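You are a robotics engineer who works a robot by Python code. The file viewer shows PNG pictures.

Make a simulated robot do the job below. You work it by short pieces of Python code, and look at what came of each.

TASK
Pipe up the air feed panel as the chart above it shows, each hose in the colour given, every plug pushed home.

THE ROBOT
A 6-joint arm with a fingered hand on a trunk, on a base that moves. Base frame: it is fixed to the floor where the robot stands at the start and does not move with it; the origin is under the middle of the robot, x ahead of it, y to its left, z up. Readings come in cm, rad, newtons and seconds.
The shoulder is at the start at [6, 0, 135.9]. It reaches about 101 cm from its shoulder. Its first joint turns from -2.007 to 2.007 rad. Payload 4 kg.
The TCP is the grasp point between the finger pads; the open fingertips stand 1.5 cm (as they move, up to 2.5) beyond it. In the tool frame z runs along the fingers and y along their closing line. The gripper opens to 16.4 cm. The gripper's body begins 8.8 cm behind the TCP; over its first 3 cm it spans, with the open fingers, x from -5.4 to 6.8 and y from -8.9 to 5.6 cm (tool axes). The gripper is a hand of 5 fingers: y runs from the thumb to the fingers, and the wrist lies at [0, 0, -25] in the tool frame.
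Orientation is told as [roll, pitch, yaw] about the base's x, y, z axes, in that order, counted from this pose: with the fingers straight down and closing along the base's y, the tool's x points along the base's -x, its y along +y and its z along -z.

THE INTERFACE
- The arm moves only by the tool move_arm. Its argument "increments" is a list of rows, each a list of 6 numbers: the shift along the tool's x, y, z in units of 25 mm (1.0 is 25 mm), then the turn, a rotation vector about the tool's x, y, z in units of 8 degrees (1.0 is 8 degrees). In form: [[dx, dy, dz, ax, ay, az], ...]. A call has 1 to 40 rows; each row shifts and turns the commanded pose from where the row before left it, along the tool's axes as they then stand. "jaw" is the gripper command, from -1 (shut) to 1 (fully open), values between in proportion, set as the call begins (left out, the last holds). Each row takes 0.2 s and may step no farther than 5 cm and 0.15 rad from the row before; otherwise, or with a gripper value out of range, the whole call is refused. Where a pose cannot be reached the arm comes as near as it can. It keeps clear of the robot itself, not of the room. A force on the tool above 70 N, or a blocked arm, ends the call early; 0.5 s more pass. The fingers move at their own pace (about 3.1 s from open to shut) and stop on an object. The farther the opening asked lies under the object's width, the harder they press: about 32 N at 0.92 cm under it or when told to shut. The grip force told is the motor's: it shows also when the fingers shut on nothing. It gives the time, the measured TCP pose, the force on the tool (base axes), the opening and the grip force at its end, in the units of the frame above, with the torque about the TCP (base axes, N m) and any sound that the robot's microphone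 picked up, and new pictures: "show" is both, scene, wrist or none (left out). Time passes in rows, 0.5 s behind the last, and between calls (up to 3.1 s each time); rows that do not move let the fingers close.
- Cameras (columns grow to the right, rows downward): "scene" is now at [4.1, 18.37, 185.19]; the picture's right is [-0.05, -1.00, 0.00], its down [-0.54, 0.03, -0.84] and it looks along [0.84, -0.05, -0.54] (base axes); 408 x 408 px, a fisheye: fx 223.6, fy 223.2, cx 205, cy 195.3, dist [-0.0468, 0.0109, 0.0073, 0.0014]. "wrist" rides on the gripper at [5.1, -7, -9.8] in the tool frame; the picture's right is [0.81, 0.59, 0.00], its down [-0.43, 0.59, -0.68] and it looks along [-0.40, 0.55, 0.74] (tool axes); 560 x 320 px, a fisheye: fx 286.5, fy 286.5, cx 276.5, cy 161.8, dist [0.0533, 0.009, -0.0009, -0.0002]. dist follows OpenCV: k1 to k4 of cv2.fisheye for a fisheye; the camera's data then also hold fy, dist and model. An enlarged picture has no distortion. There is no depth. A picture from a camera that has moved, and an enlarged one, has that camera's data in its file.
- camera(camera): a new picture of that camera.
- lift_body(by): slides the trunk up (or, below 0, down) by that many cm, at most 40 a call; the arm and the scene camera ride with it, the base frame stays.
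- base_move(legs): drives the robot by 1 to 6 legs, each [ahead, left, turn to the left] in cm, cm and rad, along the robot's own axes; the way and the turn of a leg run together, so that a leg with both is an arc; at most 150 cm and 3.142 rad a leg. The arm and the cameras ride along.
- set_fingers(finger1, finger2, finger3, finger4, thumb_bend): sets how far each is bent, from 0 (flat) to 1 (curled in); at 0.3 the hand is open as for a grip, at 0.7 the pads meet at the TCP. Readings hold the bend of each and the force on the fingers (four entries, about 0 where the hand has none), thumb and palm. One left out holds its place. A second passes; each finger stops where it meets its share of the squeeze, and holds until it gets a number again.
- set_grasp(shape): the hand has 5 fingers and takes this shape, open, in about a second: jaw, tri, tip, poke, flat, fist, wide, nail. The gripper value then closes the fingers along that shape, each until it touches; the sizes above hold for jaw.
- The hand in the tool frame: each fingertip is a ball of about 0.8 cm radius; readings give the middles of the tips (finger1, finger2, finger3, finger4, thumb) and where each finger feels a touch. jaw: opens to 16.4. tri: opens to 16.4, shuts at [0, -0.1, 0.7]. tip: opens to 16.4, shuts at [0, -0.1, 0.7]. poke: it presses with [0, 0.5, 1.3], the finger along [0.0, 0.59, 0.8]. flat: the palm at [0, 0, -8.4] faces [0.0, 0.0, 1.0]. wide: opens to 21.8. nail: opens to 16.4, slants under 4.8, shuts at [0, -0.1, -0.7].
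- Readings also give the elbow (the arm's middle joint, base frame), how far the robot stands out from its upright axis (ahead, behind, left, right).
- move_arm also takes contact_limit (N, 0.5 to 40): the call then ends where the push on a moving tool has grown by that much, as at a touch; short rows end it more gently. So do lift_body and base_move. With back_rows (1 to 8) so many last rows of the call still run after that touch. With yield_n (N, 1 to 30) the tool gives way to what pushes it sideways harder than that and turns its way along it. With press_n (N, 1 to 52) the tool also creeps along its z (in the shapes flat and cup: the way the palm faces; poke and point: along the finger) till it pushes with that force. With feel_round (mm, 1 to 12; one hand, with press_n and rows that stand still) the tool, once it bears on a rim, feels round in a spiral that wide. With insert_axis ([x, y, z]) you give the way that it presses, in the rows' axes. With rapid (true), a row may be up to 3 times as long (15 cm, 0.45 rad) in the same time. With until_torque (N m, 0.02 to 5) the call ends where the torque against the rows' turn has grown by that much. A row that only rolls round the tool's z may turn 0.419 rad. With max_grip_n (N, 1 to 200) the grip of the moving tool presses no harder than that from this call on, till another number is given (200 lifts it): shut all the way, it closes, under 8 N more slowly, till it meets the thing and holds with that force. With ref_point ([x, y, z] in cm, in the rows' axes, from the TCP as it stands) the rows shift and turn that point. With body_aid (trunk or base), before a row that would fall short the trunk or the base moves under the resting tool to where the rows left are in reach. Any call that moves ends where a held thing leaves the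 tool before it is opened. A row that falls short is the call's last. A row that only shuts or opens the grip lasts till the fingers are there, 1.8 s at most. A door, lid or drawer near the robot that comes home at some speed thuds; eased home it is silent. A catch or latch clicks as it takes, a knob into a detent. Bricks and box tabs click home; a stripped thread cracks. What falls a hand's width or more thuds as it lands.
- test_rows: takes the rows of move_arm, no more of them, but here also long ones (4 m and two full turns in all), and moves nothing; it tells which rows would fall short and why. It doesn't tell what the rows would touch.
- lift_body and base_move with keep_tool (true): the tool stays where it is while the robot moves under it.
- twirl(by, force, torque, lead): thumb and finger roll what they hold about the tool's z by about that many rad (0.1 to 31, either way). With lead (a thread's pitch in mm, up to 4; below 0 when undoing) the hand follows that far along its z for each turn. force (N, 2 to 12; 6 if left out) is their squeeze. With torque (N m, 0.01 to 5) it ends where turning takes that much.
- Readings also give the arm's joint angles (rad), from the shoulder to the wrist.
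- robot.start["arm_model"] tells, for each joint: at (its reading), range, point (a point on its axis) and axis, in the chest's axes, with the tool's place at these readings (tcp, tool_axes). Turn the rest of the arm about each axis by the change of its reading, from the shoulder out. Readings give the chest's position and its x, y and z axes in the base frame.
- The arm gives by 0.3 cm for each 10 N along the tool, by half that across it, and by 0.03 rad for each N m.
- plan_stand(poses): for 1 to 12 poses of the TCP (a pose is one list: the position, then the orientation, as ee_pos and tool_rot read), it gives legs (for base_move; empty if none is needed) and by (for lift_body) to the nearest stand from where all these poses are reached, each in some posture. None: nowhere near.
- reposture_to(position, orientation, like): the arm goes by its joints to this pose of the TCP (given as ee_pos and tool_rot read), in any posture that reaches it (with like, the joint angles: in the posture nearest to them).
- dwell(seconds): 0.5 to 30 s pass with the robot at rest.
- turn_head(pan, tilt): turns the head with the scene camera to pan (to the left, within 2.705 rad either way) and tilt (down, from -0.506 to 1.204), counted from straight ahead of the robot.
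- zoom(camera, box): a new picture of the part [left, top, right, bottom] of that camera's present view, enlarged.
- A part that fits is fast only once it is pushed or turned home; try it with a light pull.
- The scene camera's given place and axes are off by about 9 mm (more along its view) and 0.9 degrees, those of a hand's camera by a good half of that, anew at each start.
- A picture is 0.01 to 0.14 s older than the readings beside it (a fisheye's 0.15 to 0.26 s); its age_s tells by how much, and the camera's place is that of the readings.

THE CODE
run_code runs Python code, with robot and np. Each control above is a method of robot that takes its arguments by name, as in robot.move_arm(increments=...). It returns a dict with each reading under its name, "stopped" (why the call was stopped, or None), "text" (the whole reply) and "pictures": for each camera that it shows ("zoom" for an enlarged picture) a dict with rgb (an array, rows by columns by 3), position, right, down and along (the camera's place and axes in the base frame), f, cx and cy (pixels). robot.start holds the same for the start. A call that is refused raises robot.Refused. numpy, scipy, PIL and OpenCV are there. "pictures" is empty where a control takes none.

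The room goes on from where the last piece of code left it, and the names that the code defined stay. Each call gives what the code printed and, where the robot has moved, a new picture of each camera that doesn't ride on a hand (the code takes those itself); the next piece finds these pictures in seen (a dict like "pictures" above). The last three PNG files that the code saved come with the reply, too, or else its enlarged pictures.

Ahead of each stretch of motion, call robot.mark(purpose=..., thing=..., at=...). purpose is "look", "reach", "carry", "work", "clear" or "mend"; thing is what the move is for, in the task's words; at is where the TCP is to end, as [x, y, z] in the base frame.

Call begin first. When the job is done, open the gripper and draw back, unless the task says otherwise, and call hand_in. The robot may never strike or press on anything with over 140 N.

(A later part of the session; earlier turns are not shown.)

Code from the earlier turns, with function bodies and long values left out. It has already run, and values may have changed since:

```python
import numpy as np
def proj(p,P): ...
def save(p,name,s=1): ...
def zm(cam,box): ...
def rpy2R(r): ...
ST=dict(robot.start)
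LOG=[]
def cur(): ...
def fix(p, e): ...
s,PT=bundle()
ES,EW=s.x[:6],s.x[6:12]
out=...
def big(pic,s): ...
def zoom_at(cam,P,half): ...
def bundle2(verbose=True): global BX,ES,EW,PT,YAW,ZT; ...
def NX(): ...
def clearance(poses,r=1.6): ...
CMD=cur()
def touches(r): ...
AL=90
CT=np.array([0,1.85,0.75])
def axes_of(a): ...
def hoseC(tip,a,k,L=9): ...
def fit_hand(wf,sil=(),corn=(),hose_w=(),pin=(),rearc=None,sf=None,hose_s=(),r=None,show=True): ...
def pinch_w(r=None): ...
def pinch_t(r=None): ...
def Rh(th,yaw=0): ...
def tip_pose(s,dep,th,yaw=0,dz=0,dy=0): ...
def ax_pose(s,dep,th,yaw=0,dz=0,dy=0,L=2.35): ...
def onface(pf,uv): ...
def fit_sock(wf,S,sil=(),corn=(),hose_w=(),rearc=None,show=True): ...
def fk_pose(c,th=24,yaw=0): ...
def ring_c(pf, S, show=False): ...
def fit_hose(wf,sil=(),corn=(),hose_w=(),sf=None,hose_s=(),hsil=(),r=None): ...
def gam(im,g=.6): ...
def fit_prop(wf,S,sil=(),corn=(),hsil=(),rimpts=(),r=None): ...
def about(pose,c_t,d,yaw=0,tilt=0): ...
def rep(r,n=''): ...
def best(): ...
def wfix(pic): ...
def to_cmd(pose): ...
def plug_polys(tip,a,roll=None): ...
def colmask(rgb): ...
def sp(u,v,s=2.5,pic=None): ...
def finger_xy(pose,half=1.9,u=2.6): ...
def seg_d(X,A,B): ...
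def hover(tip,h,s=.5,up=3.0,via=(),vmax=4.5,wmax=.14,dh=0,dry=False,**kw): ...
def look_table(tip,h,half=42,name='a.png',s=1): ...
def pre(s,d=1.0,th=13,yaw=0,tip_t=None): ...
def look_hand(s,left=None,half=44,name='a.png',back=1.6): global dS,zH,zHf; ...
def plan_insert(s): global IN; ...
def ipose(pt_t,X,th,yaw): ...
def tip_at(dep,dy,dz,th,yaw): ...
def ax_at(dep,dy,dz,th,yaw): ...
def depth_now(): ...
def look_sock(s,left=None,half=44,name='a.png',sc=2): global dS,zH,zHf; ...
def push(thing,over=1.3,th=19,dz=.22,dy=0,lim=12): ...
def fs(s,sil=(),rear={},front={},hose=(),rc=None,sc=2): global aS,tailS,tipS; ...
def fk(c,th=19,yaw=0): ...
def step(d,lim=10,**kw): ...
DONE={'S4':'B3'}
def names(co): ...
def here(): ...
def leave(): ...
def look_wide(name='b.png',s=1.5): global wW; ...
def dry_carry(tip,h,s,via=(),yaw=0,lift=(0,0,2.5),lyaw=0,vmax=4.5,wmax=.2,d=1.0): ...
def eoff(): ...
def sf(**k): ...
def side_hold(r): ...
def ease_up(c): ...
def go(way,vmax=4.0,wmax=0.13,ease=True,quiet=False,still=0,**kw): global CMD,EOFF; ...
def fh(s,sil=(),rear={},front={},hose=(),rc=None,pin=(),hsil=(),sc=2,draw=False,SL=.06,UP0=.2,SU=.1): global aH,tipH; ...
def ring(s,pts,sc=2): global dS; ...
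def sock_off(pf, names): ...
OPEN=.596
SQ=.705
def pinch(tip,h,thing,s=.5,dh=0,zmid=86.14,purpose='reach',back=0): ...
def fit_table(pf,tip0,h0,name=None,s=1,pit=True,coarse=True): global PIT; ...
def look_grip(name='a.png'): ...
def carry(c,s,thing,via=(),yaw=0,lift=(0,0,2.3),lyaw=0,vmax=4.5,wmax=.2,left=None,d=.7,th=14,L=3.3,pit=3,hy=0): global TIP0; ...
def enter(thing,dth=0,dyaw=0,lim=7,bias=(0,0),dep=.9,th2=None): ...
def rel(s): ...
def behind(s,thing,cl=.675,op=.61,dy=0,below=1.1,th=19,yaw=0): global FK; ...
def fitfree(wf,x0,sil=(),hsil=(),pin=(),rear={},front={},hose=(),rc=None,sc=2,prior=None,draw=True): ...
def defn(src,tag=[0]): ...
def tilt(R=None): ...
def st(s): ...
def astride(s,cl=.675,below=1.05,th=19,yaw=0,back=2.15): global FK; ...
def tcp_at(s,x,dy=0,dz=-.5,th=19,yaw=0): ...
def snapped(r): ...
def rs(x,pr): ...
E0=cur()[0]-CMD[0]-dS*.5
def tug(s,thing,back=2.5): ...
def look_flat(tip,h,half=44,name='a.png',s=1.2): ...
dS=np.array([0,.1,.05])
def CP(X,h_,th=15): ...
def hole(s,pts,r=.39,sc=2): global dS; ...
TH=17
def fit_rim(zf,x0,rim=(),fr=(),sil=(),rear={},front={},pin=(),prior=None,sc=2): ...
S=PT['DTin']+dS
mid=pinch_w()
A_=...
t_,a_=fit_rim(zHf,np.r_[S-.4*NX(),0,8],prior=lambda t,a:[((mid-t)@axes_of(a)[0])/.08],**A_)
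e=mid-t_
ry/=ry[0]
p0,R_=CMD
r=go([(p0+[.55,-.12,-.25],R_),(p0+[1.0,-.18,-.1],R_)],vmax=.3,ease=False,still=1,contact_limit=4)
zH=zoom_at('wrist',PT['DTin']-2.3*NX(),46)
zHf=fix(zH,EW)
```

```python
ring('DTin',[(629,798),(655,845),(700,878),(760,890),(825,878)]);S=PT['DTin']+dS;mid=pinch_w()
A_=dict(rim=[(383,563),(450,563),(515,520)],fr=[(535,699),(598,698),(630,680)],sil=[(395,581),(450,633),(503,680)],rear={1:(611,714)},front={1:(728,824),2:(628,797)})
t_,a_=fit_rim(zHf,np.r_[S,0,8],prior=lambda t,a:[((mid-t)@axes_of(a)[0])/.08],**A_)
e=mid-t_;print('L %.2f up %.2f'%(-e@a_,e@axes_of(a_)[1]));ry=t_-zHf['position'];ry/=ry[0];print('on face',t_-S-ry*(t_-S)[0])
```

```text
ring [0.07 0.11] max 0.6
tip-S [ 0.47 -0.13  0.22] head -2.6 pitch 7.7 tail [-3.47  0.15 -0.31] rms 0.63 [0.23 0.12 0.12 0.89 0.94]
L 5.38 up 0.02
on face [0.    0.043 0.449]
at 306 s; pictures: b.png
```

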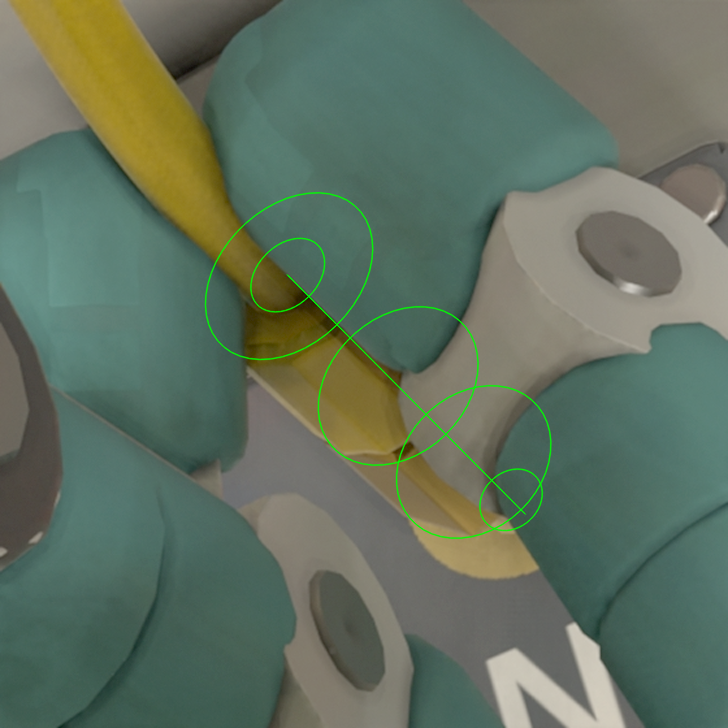

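```python
import inspect
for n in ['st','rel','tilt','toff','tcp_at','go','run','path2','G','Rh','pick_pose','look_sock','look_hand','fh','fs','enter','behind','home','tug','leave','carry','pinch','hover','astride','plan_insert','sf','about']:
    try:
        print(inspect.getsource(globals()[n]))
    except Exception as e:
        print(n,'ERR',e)
```

```text
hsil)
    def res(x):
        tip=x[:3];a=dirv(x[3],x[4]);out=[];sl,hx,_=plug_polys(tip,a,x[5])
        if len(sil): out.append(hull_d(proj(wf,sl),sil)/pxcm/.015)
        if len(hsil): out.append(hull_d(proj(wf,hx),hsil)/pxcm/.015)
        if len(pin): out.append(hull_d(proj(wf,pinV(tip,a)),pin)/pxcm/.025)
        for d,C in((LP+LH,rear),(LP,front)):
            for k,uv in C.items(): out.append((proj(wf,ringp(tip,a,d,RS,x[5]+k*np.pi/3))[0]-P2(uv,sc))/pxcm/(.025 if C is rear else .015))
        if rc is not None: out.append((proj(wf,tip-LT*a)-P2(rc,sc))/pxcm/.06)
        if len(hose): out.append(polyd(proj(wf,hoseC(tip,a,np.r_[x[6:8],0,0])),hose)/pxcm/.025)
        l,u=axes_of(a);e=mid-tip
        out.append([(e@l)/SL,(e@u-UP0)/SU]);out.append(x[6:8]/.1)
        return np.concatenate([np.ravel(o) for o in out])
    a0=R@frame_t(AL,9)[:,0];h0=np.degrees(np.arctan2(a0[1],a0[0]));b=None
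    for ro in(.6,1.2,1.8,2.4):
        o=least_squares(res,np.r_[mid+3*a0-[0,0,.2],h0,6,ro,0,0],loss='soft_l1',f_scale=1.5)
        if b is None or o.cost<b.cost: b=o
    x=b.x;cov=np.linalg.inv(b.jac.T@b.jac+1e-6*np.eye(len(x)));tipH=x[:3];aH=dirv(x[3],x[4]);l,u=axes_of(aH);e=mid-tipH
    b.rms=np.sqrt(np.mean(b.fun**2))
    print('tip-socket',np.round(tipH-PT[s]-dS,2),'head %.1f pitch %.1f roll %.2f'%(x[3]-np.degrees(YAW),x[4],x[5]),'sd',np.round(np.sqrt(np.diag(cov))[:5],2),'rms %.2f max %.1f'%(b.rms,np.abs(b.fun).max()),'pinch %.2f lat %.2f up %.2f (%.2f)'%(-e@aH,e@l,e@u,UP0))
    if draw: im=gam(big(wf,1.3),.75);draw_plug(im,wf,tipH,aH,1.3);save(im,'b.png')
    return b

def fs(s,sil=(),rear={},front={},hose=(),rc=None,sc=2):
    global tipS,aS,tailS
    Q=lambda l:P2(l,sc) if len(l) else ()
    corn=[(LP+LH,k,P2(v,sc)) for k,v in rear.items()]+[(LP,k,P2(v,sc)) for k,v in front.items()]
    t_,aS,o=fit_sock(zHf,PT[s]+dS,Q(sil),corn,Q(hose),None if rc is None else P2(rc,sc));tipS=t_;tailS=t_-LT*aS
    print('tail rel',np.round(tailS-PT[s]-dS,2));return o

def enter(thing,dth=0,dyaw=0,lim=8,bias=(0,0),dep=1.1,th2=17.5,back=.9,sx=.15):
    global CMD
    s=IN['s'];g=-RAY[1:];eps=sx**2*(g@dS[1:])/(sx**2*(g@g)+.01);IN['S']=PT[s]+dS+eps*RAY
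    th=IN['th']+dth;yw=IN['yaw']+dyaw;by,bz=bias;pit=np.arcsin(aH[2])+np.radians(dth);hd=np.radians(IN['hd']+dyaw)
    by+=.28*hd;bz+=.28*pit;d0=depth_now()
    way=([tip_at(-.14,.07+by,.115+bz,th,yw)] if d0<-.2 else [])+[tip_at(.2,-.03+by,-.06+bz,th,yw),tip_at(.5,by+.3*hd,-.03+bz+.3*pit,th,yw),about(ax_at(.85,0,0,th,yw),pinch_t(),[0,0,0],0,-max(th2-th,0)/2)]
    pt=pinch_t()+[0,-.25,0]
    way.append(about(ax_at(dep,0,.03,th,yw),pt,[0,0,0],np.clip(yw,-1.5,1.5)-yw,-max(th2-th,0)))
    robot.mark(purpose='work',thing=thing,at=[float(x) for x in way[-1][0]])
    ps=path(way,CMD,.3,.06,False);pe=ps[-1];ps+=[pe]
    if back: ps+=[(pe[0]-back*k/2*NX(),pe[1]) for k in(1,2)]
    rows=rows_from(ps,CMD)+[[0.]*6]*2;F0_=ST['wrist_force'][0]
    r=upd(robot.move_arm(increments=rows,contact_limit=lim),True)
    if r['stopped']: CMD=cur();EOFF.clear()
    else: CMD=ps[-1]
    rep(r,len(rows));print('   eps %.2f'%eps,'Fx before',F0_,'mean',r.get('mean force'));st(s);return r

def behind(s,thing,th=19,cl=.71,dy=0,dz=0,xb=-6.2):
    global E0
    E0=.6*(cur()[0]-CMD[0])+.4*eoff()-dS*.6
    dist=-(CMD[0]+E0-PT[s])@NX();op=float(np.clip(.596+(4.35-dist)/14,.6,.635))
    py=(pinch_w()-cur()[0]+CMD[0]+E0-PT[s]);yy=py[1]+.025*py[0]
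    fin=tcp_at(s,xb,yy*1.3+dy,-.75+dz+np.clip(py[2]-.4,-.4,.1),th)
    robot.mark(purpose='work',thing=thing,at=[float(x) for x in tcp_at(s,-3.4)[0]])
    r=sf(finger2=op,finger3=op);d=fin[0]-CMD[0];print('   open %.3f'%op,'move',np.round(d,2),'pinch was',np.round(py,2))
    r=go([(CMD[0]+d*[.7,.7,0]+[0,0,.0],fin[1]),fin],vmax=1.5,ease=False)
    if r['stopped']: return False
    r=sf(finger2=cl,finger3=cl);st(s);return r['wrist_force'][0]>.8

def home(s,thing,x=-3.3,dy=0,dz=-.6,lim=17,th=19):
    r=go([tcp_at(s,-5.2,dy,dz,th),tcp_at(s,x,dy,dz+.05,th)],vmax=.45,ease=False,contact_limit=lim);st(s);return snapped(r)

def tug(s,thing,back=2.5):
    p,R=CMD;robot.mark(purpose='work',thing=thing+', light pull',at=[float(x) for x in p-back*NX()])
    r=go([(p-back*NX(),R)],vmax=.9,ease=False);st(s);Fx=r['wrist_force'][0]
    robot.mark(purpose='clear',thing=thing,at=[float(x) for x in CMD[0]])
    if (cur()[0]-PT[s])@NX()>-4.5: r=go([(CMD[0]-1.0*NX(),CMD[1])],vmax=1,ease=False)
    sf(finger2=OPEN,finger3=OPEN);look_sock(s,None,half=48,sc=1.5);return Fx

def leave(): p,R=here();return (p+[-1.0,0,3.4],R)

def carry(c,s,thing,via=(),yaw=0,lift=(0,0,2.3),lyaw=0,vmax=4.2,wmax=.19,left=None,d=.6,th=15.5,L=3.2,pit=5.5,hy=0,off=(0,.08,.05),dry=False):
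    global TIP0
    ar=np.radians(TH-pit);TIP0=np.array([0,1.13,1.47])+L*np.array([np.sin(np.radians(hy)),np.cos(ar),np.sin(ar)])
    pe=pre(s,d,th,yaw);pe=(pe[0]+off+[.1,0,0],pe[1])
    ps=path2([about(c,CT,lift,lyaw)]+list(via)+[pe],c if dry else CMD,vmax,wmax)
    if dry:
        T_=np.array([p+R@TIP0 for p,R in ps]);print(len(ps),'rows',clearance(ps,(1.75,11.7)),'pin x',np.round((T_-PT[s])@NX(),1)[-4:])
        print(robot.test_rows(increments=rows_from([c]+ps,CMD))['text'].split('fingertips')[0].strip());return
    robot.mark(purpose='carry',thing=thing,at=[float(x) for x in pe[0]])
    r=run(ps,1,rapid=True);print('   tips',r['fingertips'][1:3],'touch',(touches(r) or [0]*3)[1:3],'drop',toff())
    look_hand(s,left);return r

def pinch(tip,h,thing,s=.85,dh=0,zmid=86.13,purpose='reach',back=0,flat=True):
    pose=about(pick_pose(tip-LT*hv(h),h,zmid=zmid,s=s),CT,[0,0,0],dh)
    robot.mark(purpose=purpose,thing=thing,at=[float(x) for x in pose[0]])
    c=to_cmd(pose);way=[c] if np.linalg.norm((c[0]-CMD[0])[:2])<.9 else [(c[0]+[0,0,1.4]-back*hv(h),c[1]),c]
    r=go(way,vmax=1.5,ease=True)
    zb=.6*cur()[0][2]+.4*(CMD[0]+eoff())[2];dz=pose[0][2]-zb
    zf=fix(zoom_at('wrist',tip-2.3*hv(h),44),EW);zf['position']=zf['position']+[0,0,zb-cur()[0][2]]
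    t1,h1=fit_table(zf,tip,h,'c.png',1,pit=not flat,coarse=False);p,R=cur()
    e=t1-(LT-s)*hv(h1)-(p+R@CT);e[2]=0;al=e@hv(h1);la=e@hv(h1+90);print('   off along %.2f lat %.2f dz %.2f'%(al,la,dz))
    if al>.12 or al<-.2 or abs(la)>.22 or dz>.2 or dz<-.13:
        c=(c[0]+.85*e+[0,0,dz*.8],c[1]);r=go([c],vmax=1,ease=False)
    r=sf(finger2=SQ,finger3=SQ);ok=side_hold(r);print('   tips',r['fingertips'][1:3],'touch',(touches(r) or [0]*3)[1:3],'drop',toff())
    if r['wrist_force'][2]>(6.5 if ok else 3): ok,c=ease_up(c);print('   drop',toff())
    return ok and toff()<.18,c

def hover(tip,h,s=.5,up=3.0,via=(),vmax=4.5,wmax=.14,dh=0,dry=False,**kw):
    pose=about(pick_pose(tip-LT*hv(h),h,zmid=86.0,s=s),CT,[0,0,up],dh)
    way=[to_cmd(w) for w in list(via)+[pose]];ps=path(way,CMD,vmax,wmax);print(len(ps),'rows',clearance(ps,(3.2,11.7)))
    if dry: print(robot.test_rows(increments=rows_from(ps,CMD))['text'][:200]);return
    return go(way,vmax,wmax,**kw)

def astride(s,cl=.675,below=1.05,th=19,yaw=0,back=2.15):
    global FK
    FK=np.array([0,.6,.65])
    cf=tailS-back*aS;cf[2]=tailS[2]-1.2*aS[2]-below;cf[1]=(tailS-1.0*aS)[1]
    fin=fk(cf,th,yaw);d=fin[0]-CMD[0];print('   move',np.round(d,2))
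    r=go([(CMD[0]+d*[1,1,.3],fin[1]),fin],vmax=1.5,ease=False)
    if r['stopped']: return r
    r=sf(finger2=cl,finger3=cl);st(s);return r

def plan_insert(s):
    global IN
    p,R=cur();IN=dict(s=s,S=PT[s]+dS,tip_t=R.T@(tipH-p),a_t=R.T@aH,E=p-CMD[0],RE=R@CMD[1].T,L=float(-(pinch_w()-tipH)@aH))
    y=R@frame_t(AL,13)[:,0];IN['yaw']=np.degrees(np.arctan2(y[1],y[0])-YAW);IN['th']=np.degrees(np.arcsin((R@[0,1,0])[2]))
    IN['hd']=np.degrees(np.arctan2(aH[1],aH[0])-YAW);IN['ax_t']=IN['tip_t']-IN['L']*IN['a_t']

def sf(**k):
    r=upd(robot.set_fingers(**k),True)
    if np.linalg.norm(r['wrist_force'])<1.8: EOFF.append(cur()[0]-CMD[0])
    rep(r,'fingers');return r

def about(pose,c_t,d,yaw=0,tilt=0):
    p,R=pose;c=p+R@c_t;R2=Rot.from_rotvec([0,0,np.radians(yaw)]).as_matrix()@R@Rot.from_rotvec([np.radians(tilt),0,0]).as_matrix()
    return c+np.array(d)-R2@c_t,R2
at 306 s; pictures: none, as the robot has not moved
```

```python
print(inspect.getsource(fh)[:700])
print(OPEN,SQ,TH,AL,CT,dS,RAY,YAW,UP0,SL,SU,E0,EW if np.size(EW)<10 else 'EW')
st('DTin')
look_hand('DTin')
r=robot.camera(camera='scene');save(r['pictures']['scene']['rgb'],'sc.png')
r=robot.camera(camera='wrist');save(r['pictures']['wrist']['rgb'],'w.png')
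```

```text
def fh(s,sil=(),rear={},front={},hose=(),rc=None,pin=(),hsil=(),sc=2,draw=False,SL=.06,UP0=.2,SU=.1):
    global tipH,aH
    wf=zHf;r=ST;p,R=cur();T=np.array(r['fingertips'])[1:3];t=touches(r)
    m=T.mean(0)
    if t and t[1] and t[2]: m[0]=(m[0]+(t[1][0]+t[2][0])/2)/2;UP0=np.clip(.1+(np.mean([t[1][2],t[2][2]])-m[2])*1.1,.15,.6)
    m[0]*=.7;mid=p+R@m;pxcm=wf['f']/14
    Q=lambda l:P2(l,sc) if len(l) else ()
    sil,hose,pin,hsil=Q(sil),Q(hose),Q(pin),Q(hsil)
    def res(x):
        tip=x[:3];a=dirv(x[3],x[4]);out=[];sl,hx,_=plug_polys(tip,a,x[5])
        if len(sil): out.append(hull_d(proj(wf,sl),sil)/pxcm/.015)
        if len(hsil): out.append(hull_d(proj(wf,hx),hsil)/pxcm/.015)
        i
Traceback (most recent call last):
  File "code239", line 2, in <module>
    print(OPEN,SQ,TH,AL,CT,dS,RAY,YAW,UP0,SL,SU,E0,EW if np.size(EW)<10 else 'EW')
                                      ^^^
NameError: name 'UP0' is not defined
at 306 s; pictures: none, as the robot has not moved
```

```python
print(OPEN,SQ,TH,AL,CT,dS,RAY,YAW,E0)
st('DTin')
look_hand('DTin')
r=robot.camera(camera='scene');save(r['pictures']['scene']['rgb'],'sc.png')
r=robot.camera(camera='wrist');save(r['pictures']['wrist']['rgb'],'w.png')
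```

```text
0.596 0.705 17 90 [0.   1.85 0.75] [0.    0.071 0.112] [ 1.    -0.375 -0.62 ] -0.025214528691396343 [ 0.187 -0.038  0.11 ]
   tips [[1.0, 0.47, 0.68], [-0.75, 0.39, 0.68]] touch [0, 0] bend [0.69, 0.7] rel [-4.86  0.29 -0.48] tcp -5.49 th 19.1
   ring off [0.068 0.103] pts 22 / 28
at 306 s; pictures: a.png, sc.png, w.png
```

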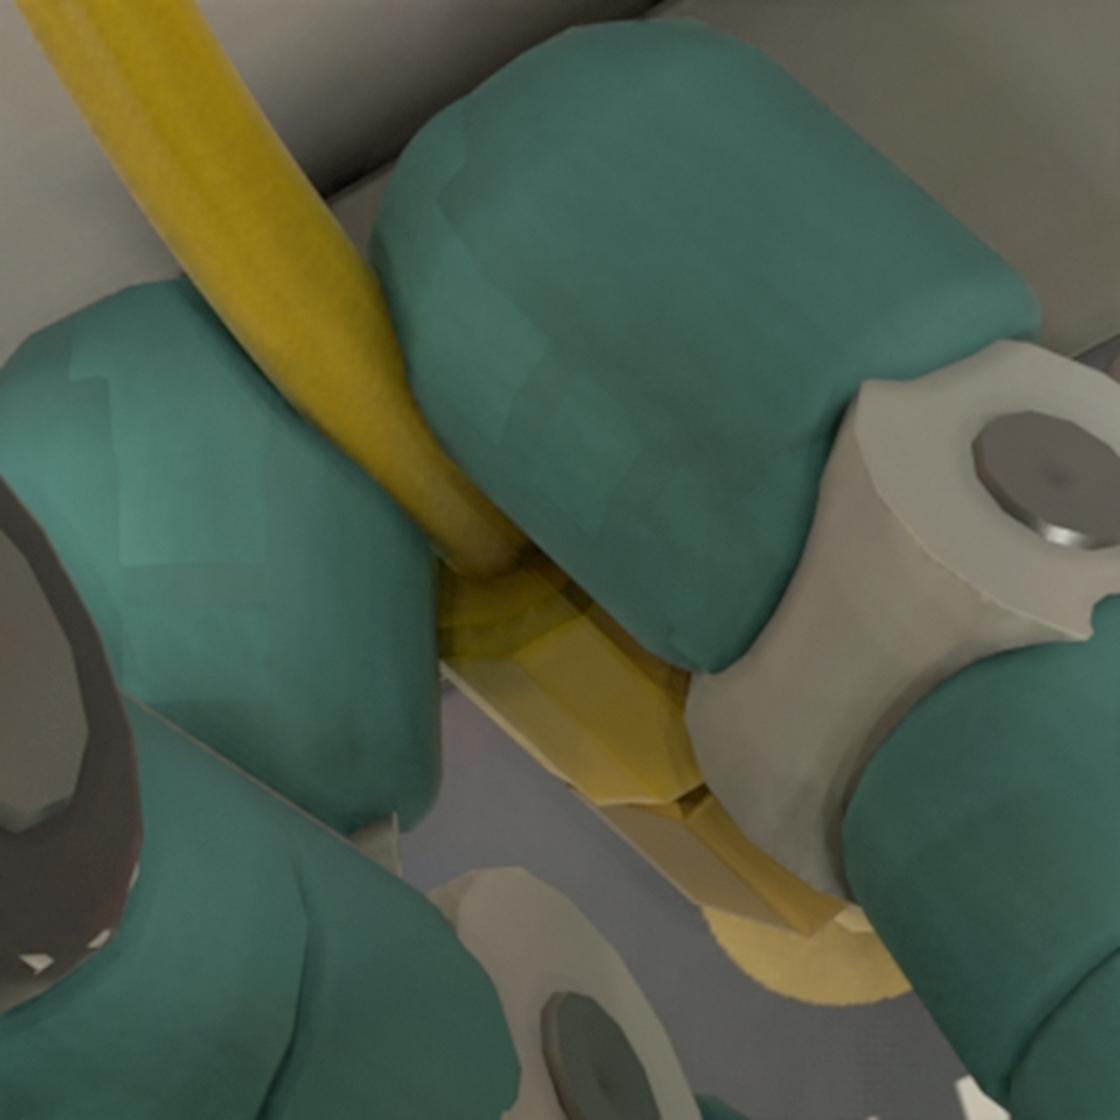

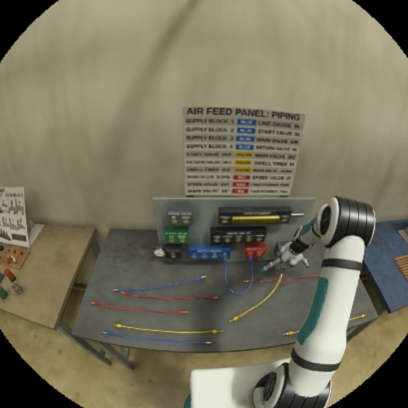

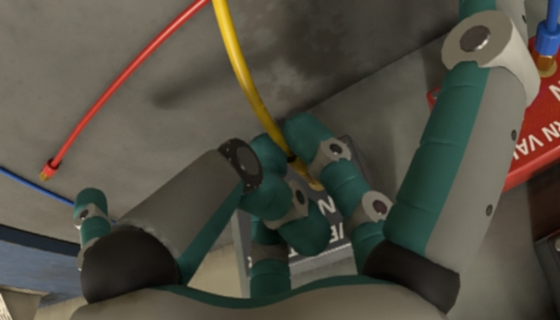

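```python
zs=zoom_at('scene',PT['DTin']-2*NX(),17);zsf=fix(zs,ES) if 'ES' in globals() else zs
save(gam(big(zs,2),.7),'a.png')
print(proj(zsf,np.array([PT['DTin']]))*2)
print(ST['wrist_force'],ST['finger forces'],CMD[0],cur()[0])
```

```text
[[370.304 341.835]]
[-1.9, -0.1, -1.1] [0.0, 0.1, 0.0, 0.0, 0.0, 0.0] [ 79.943 -20.644  93.958] [ 79.99 -20.66  93.87]
at 306 s; pictures: a.png
```

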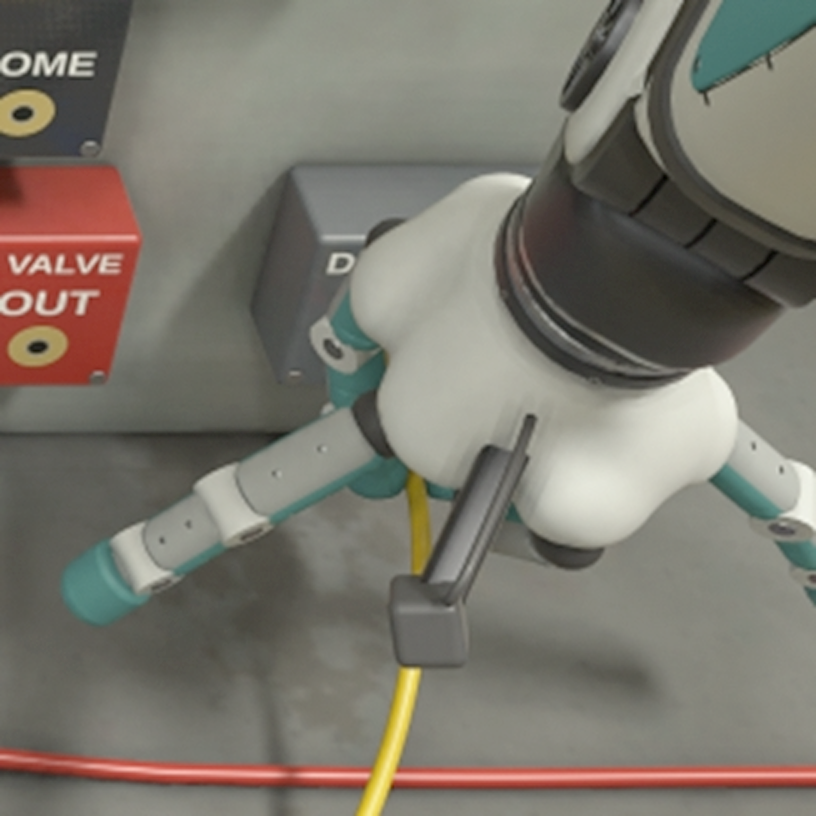

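```python
s='DTin';thing='yellow hose plug into DWELL TIMER IN'
p,R=CMD;tgt=p-.3*NX()+[0,0,-.45]
robot.mark(purpose='mend',thing=thing,at=[float(x) for x in tgt])
r=go([(p-.3*NX()+[0,0,-.1],R),(tgt,R)],vmax=.4,ease=False,still=3);print(r.get('mean force'));st(s)
look_hand(s)
```

```text
t 306.6 5 | stop:  | pos [79.72, -20.63, 93.42] err [ 0.08  0.01 -0.09] F [-0.2, -0.1, -0.6] ff [0.1, 0.0, 0.0, 0.1, 0.0] j6 0.368 []
[0.31, -0.05, -0.62]
   tips [[1.0, 0.47, 0.68], [-0.8, 0.45, 0.65]] touch [0, 0] bend [0.69, 0.7] rel [-5.1   0.29 -0.9 ] tcp -5.76 th 19.1
   ring off [-0.01   0.063] pts 27 / 29
at 307 s; pictures: scene, a.png
```

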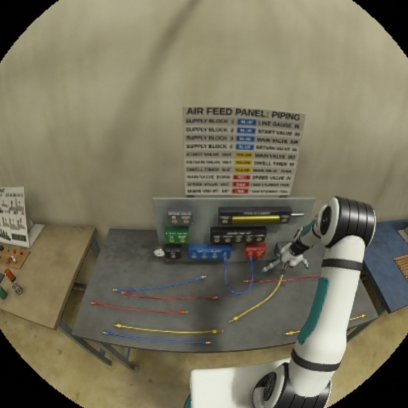

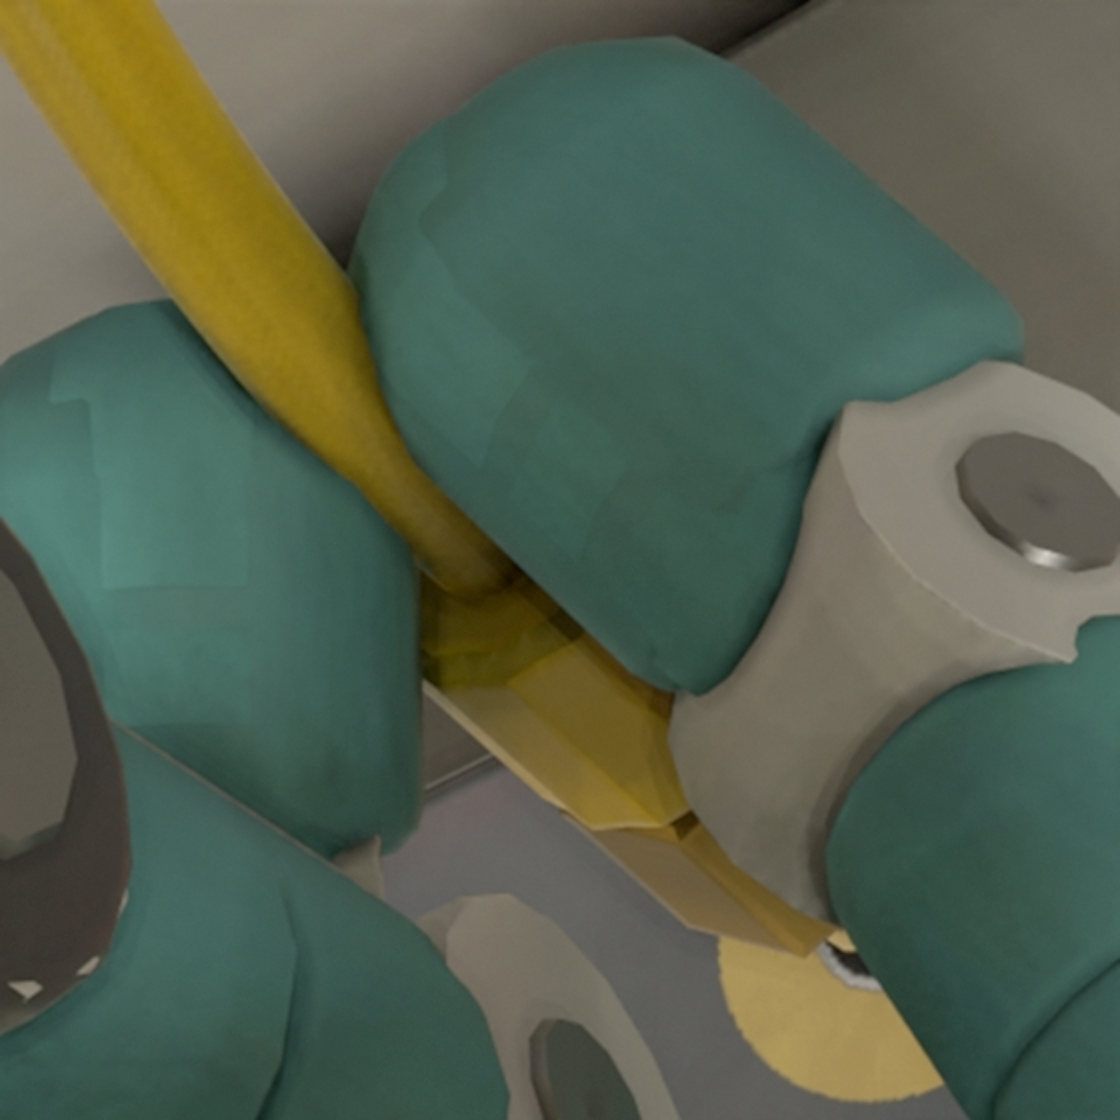

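```python
import linecache
ring('DTin',[(719,960),(735,1020),(775,1070),(830,1097),(890,1101),(940,1087)]);S=PT['DTin']+dS;mid=pinch_w()
A_=dict(rim=[(440,685),(508,682),(565,640)],fr=[(597,828),(668,822),(692,808)],sil=[(440,697),(500,755),(560,806)],rear={1:(680,838)},front={1:(805,953),2:(690,925)})
t_,a_=fit_rim(zHf,np.r_[S-.4*NX(),0,8],**A_)
t_,a_=fit_rim(zHf,np.r_[S-.4*NX(),0,8],prior=lambda t,a:[((mid-t)@axes_of(a)[0])/.08],**A_)
e=mid-t_;print('L %.2f up %.2f'%(-e@a_,e@axes_of(a_)[1]));ry=t_-zHf['position'];ry/=ry[0];print('on face',t_-S-ry*(t_-S)[0],ry)
```

```text
ring [-0.01  0.07] max 0.6
tip-S [ 0.58 -0.24 -0.32] head -1.9 pitch 8.3 tail [-3.36 -0.01 -0.89] rms 0.47 [0.73 0.3  0.34 1.31 1.89]
tip-S [ 0.01 -0.01 -0.05] head -2.6 pitch 6.9 tail [-3.94  0.27 -0.53] rms 0.52 [0.21 0.11 0.11 0.84 0.87]
L 5.19 up -0.19
on face [ 0.    -0.012 -0.048] [ 1.    -0.368 -0.499]
at 307 s; pictures: b.png
```

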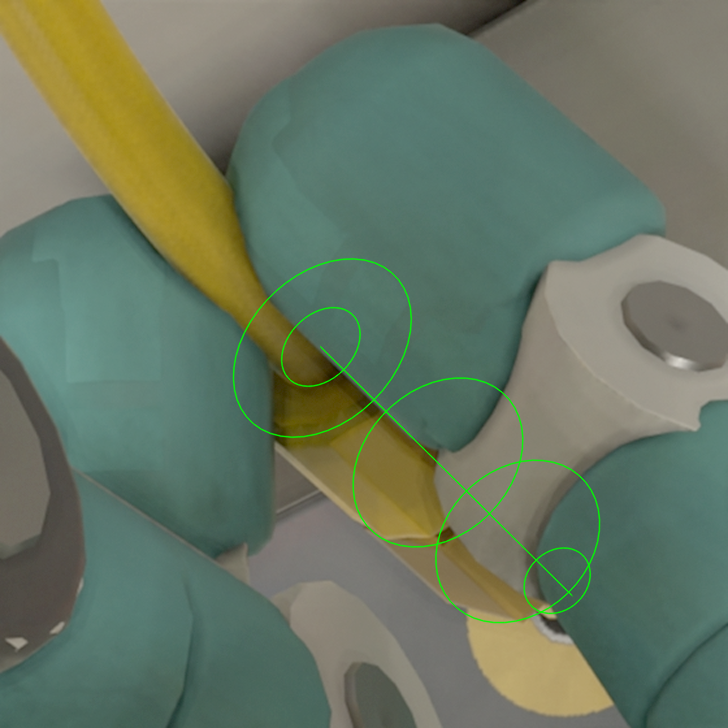

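```python
p0,R_=CMD
robot.mark(purpose='work',thing=thing,at=[float(x) for x in p0+[1.0,-.27,.6]])
r=go([(p0+[.45,-.04,.08],R_),(p0+[.75,-.2,.45],R_),(p0+[1.0,-.3,.65],R_)],vmax=.25,ease=False,still=2,contact_limit=7);st('DTin');print(r.get('mean force'))
look_hand(s)
```

```text
t 308.4 8 | stop:  | pos [80.53, -20.81, 94.15] err [-0.11  0.13 -0.01] F [-5.0, 0.2, 0.4] ff [0.0, 0.0, 0.0, 0.0, 0.0] j6 0.4 []
   tips [[1.04, 0.33, 0.66], [-0.86, 0.14, 0.6]] touch [0, 0] bend [0.7, 0.71] rel [-4.52  0.18 -0.18] tcp -4.95 th 18.9
[-4.7, 0.48, 0.08]
   ring off [-0.048 -0.073] pts 20 / 22
at 308 s; pictures: scene, a.png
```

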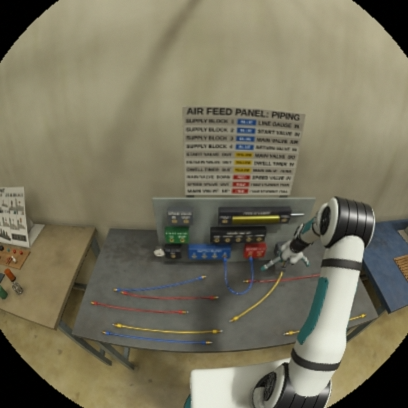

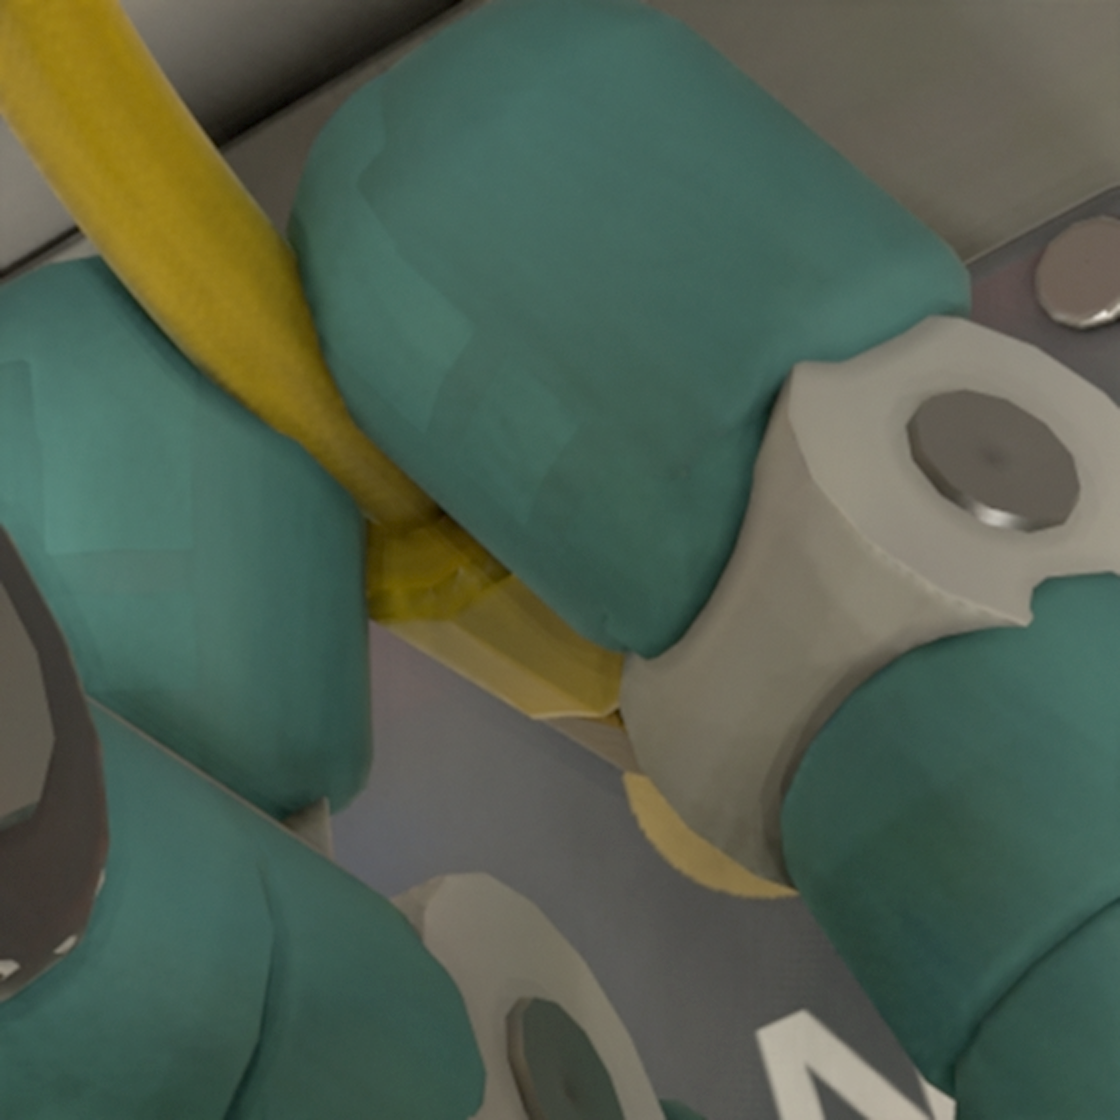

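```python
ring('DTin',[(623,775),(645,830),(690,872),(745,894),(790,896)]);S=PT['DTin']+dS;mid=pinch_w()
A_=dict(rim=[(375,618),(430,612),(505,575)],fr=[(535,716),(605,715)],sil=[(395,630),(460,672),(520,708)])
def onaxis(t,a):
    k=((S-t)@NX())/(a@NX());e=t+k*a-S;return [e[1]/.06,e[2]/.06,((t-S)@NX()-.4)/.2,((mid-t)@axes_of(a)[0])/.15]
t_,a_=fit_rim(zHf,np.r_[S+.4*NX(),0,0],prior=onaxis,**A_)
e=mid-t_;print('L %.2f up %.2f lat %.2f'%(-e@a_,e@axes_of(a_)[1],e@axes_of(a_)[0]))
```

```text
ring [-0.04 -0.08] max 1.5
tip-S [ 0.35 -0.   -0.02] head -0.1 pitch -2.4 tail [-3.63  0.1   0.15] rms 0.29 [0.15 0.05 0.05 1.34 1.39]
L 4.87 up -0.21 lat 0.09
at 308 s; pictures: b.png
```

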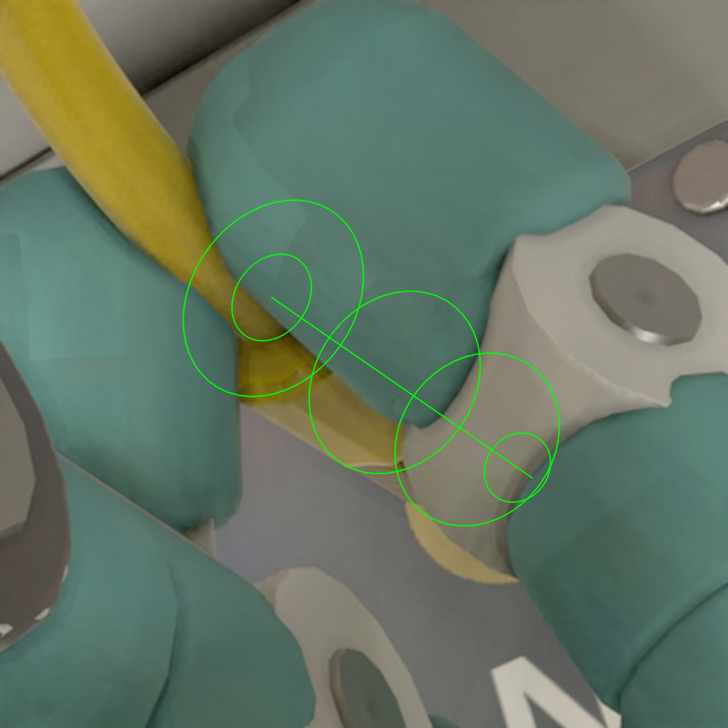

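```python
p0,R_=CMD
way=[(p0+.7*NX()+[0,-.03,-.15],R_),(p0+1.7*NX()+[0,-.03,-.2],R_)]
print(clearance(way,(1.2,11.7)))
robot.mark(purpose='work',thing=thing,at=[float(x) for x in way[-1][0]])
r=go(way,vmax=.35,ease=False,contact_limit=13);st('DTin');print(snapped(r))
look_hand(s)
```

```text
{'table': (7.61, 'f2', 1), 'panel': (3.49, 'f2', 1), 'blocks': (0.09, 'f2', 1), 'barrel': (5.9, 'wrist', 1)}
t 310.4 5 | stop: stopped in row 5: the force on the tool changed by as much as was aske | pos [81.37, -20.8, 93.87] err [0. 0. 0.] F [-10.4, 2.8, 1.2] ff [0.1, 4.5, 2.2, 0.1, 0.0] j6 0.429 ['heard: snap']
   tips [[0.91, 0.33, 0.52], [-0.73, 0.16, 0.54]] touch [[0.71, 1.1, 0.58], [-0.68, 1.17, 0.55]] bend [0.7, 0.71] rel [-3.71  0.23 -0.21] tcp -4.11 th 18.2
True
   ring off [ 0.02  -0.009] pts 25 / 29
at 310 s; pictures: scene, a.png
```

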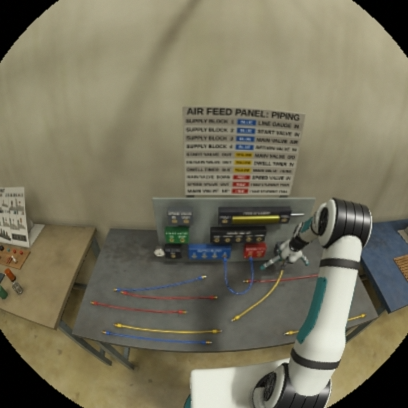

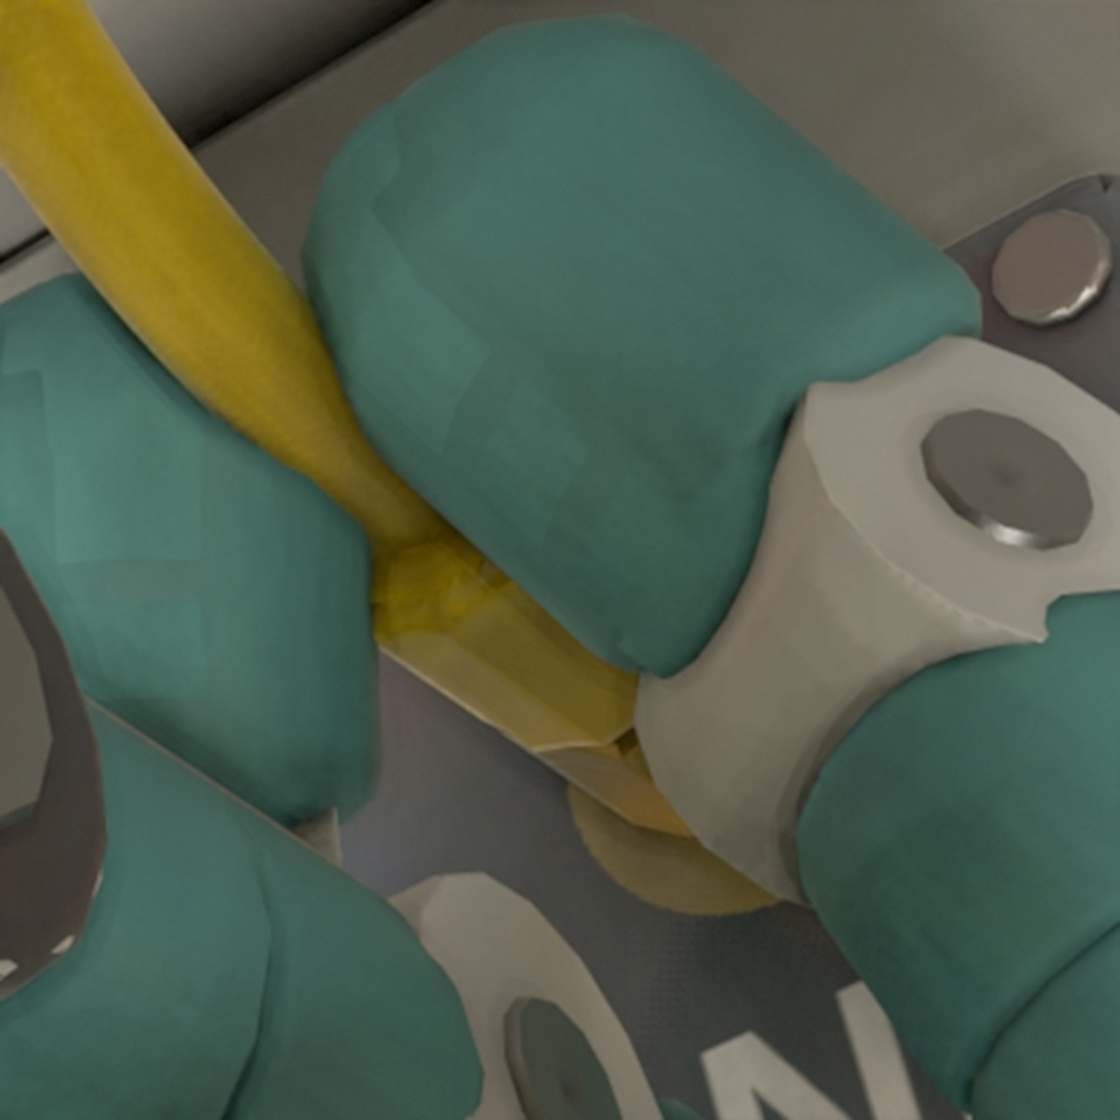

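```python
p,R=CMD;robot.mark(purpose='work',thing=thing+', light pull',at=[float(x) for x in p-1.6*NX()])
r=go([(p-1.6*NX(),R)],vmax=.7,ease=False,still=2);st(s);print(r.get('mean force'))
robot.mark(purpose='clear',thing=thing,at=[float(x) for x in CMD[0]])
sf(finger2=OPEN,finger3=OPEN);look_sock(s,None,half=48,sc=1.5)
import re
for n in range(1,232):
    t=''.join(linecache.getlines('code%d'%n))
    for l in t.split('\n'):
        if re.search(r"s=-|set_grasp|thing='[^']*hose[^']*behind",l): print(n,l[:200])
```

```text
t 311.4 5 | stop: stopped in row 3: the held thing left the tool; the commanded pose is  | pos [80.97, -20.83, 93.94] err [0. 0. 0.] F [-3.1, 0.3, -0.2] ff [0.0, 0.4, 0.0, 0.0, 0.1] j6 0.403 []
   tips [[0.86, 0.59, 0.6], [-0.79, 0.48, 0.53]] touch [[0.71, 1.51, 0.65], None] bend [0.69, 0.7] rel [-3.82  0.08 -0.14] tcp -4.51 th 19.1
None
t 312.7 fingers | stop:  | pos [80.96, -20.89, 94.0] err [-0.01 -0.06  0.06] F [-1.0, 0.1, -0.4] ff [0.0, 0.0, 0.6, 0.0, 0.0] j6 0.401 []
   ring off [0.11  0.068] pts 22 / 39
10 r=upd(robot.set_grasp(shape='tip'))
at 313 s; pictures: scene, a.png
```

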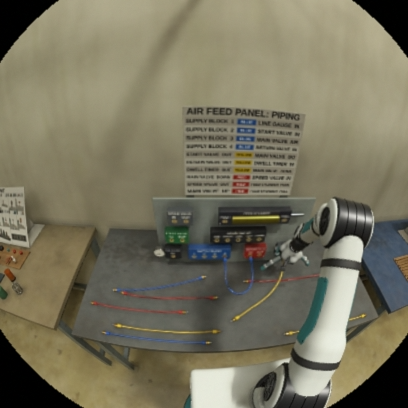

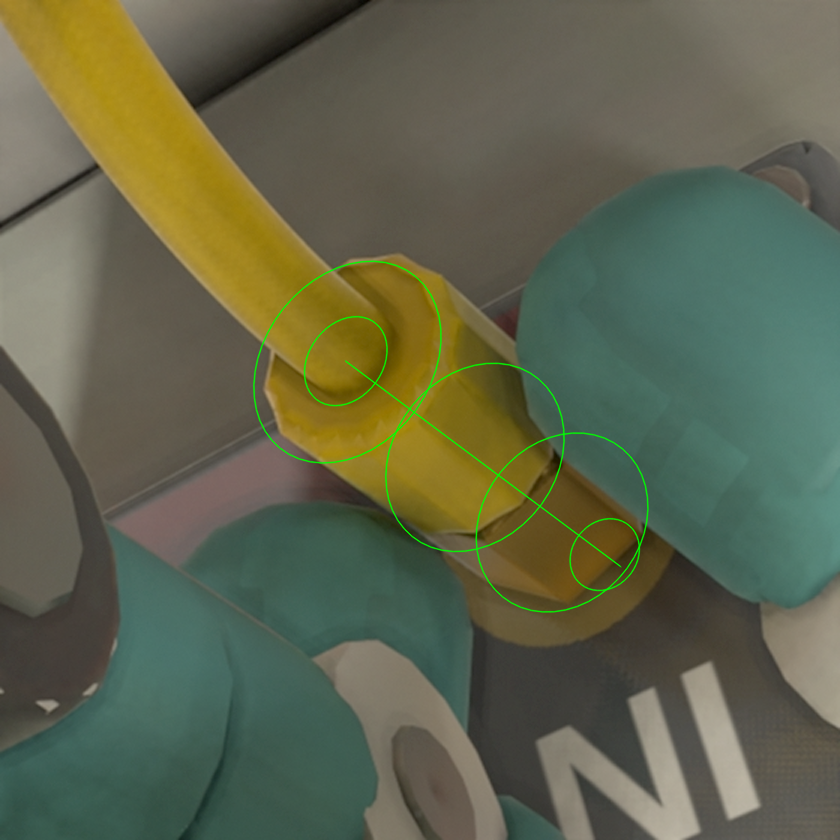

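```python
DONE.append('DTin') if isinstance(DONE,list) else DONE.add('DTin');print(DONE)
out=[]
for r in LOG:
    try: t=touches(r)
    except Exception: continue
    if not t or 'fingertips' not in r: continue
    T=np.array(r['fingertips']);R=rpy2R(r['tool_rot']);p=np.array(r['ee_pos'])
    for i in(1,2):
        if t[i] and r['bend'][i]>.55:
            d=np.array(t[i])-T[i]
            if np.linalg.norm(d)<2: out.append((r['clock'],i,r['bend'][i],*np.round(d*[1 if i==1 else -1,1,1],2),round(np.linalg.norm(d),2),round((p+R@T[i])[2],2),round((p+R@np.array(t[i]))[2],2),r['finger forces'][i],round(tilt(R))))
print(len(out))
for o in out:
    if o[8]<85.35 or o[6]>.95: print(*o)
zs=zm('scene',[205,255,325,345]);zsf=fix(zs,ES);save(big(zs,2.5),'a.png')
```

```text
Traceback (most recent call last):
  File "code249", line 1, in <module>
    DONE.append('DTin') if isinstance(DONE,list) else DONE.add('DTin');print(DONE)
                                                      ^^^^^^^^
AttributeError: 'dict' object has no attribute 'add'
at 313 s; pictures: none, as the robot has not moved
```

```python
print(DONE);DONE['DTin']='Y2 snapped, flush'
out=[]
for r in LOG:
    try: t=touches(r)
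    except Exception: continue
    if not t or 'fingertips' not in r: continue
    T=np.array(r['fingertips']);R=rpy2R(r['tool_rot']);p=np.array(r['ee_pos'])
    for i in(1,2):
        if t[i] and r['bend'][i]>.55:
            d=np.array(t[i])-T[i]
            if np.linalg.norm(d)<2: out.append((r['clock'],i,r['bend'][i],*np.round(d*[1 if i==1 else -1,1,1],2),round(np.linalg.norm(d),2),round((p+R@T[i])[2],2),round((p+R@np.array(t[i]))[2],2),r['finger forces'][i],round(tilt(R))))
print(len(out))
for o in out:
    if o[8]<85.35 or o[6]>.95: print(*o)
zs=zm('scene',[205,255,325,345]);zsf=fix(zs,ES);save(big(zs,2.5),'a.png')
```

```text
{'S4': 'B3', 'RVin': 'B3'}
152
23.7 1 0.56 0.23 -0.36 1.04 1.12 86.07 84.98 0.9 13
25.7 2 0.6 0.33 -0.23 0.71 0.82 85.94 85.2 14.1 13
27.4 2 0.63 0.09 -0.22 0.72 0.76 85.99 85.24 12.9 13
44.8 1 0.63 0.23 -0.31 0.88 0.96 85.98 85.05 1.8 6
74.8 2 0.67 0.27 -0.33 0.86 0.96 85.97 85.05 5.5 5
85.7 2 0.64 -0.46 0.14 0.94 1.06 85.93 84.97 4.8 -4
87.0 2 0.67 -0.49 0.02 0.65 0.81 85.83 85.16 8.0 -4
88.3 2 0.69 -0.32 -0.12 0.58 0.67 85.82 85.24 5.8 -4
116.6 1 0.69 -0.51 0.17 0.86 1.01 94.73 94.02 8.0 24
143.5 2 0.67 -0.33 0.14 0.94 1.01 94.31 93.46 5.6 19
161.8 2 0.69 -0.42 0.31 0.91 1.05 94.16 93.39 11.5 18
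175.6 1 0.7 -0.15 1.03 -0.5 1.15 92.73 93.54 2.9 19
175.6 2 0.7 -0.12 0.96 -0.51 1.09 92.69 93.48 3.9 19
176.6 1 0.72 0.01 1.15 -0.55 1.27 92.88 93.77 6.3 19
176.6 2 0.71 -0.15 0.94 -0.43 1.04 92.84 93.55 6.6 19
185.8 2 0.62 0.04 -0.3 0.6 0.67 85.94 85.28 10.3 13
247.6 2 0.72 0.13 1.21 -0.63 1.37 92.64 93.62 3.3 18
248.8 1 0.73 0.07 1.13 -0.26 1.16 92.59 93.19 6.7 18
250.4 2 0.62 -0.36 0.34 -0.98 1.1 92.44 93.48 3.5 19
284.1 1 0.63 -0.3 0.35 0.99 1.09 94.08 93.22 5.1 15
284.1 2 0.64 -0.19 0.26 1.03 1.08 94.23 93.3 5.1 15
284.8 1 0.63 -0.35 0.41 0.95 1.09 93.48 92.67 5.3 15
284.8 2 0.65 -0.21 0.32 1.0 1.07 93.63 92.74 5.2 15
286.9 2 0.66 -0.33 0.27 1.04 1.12 93.09 92.16 4.8 15
310.4 2 0.71 -0.05 1.01 0.01 1.01 93.4 93.71 2.2 18
at 313 s; pictures: a.png
```

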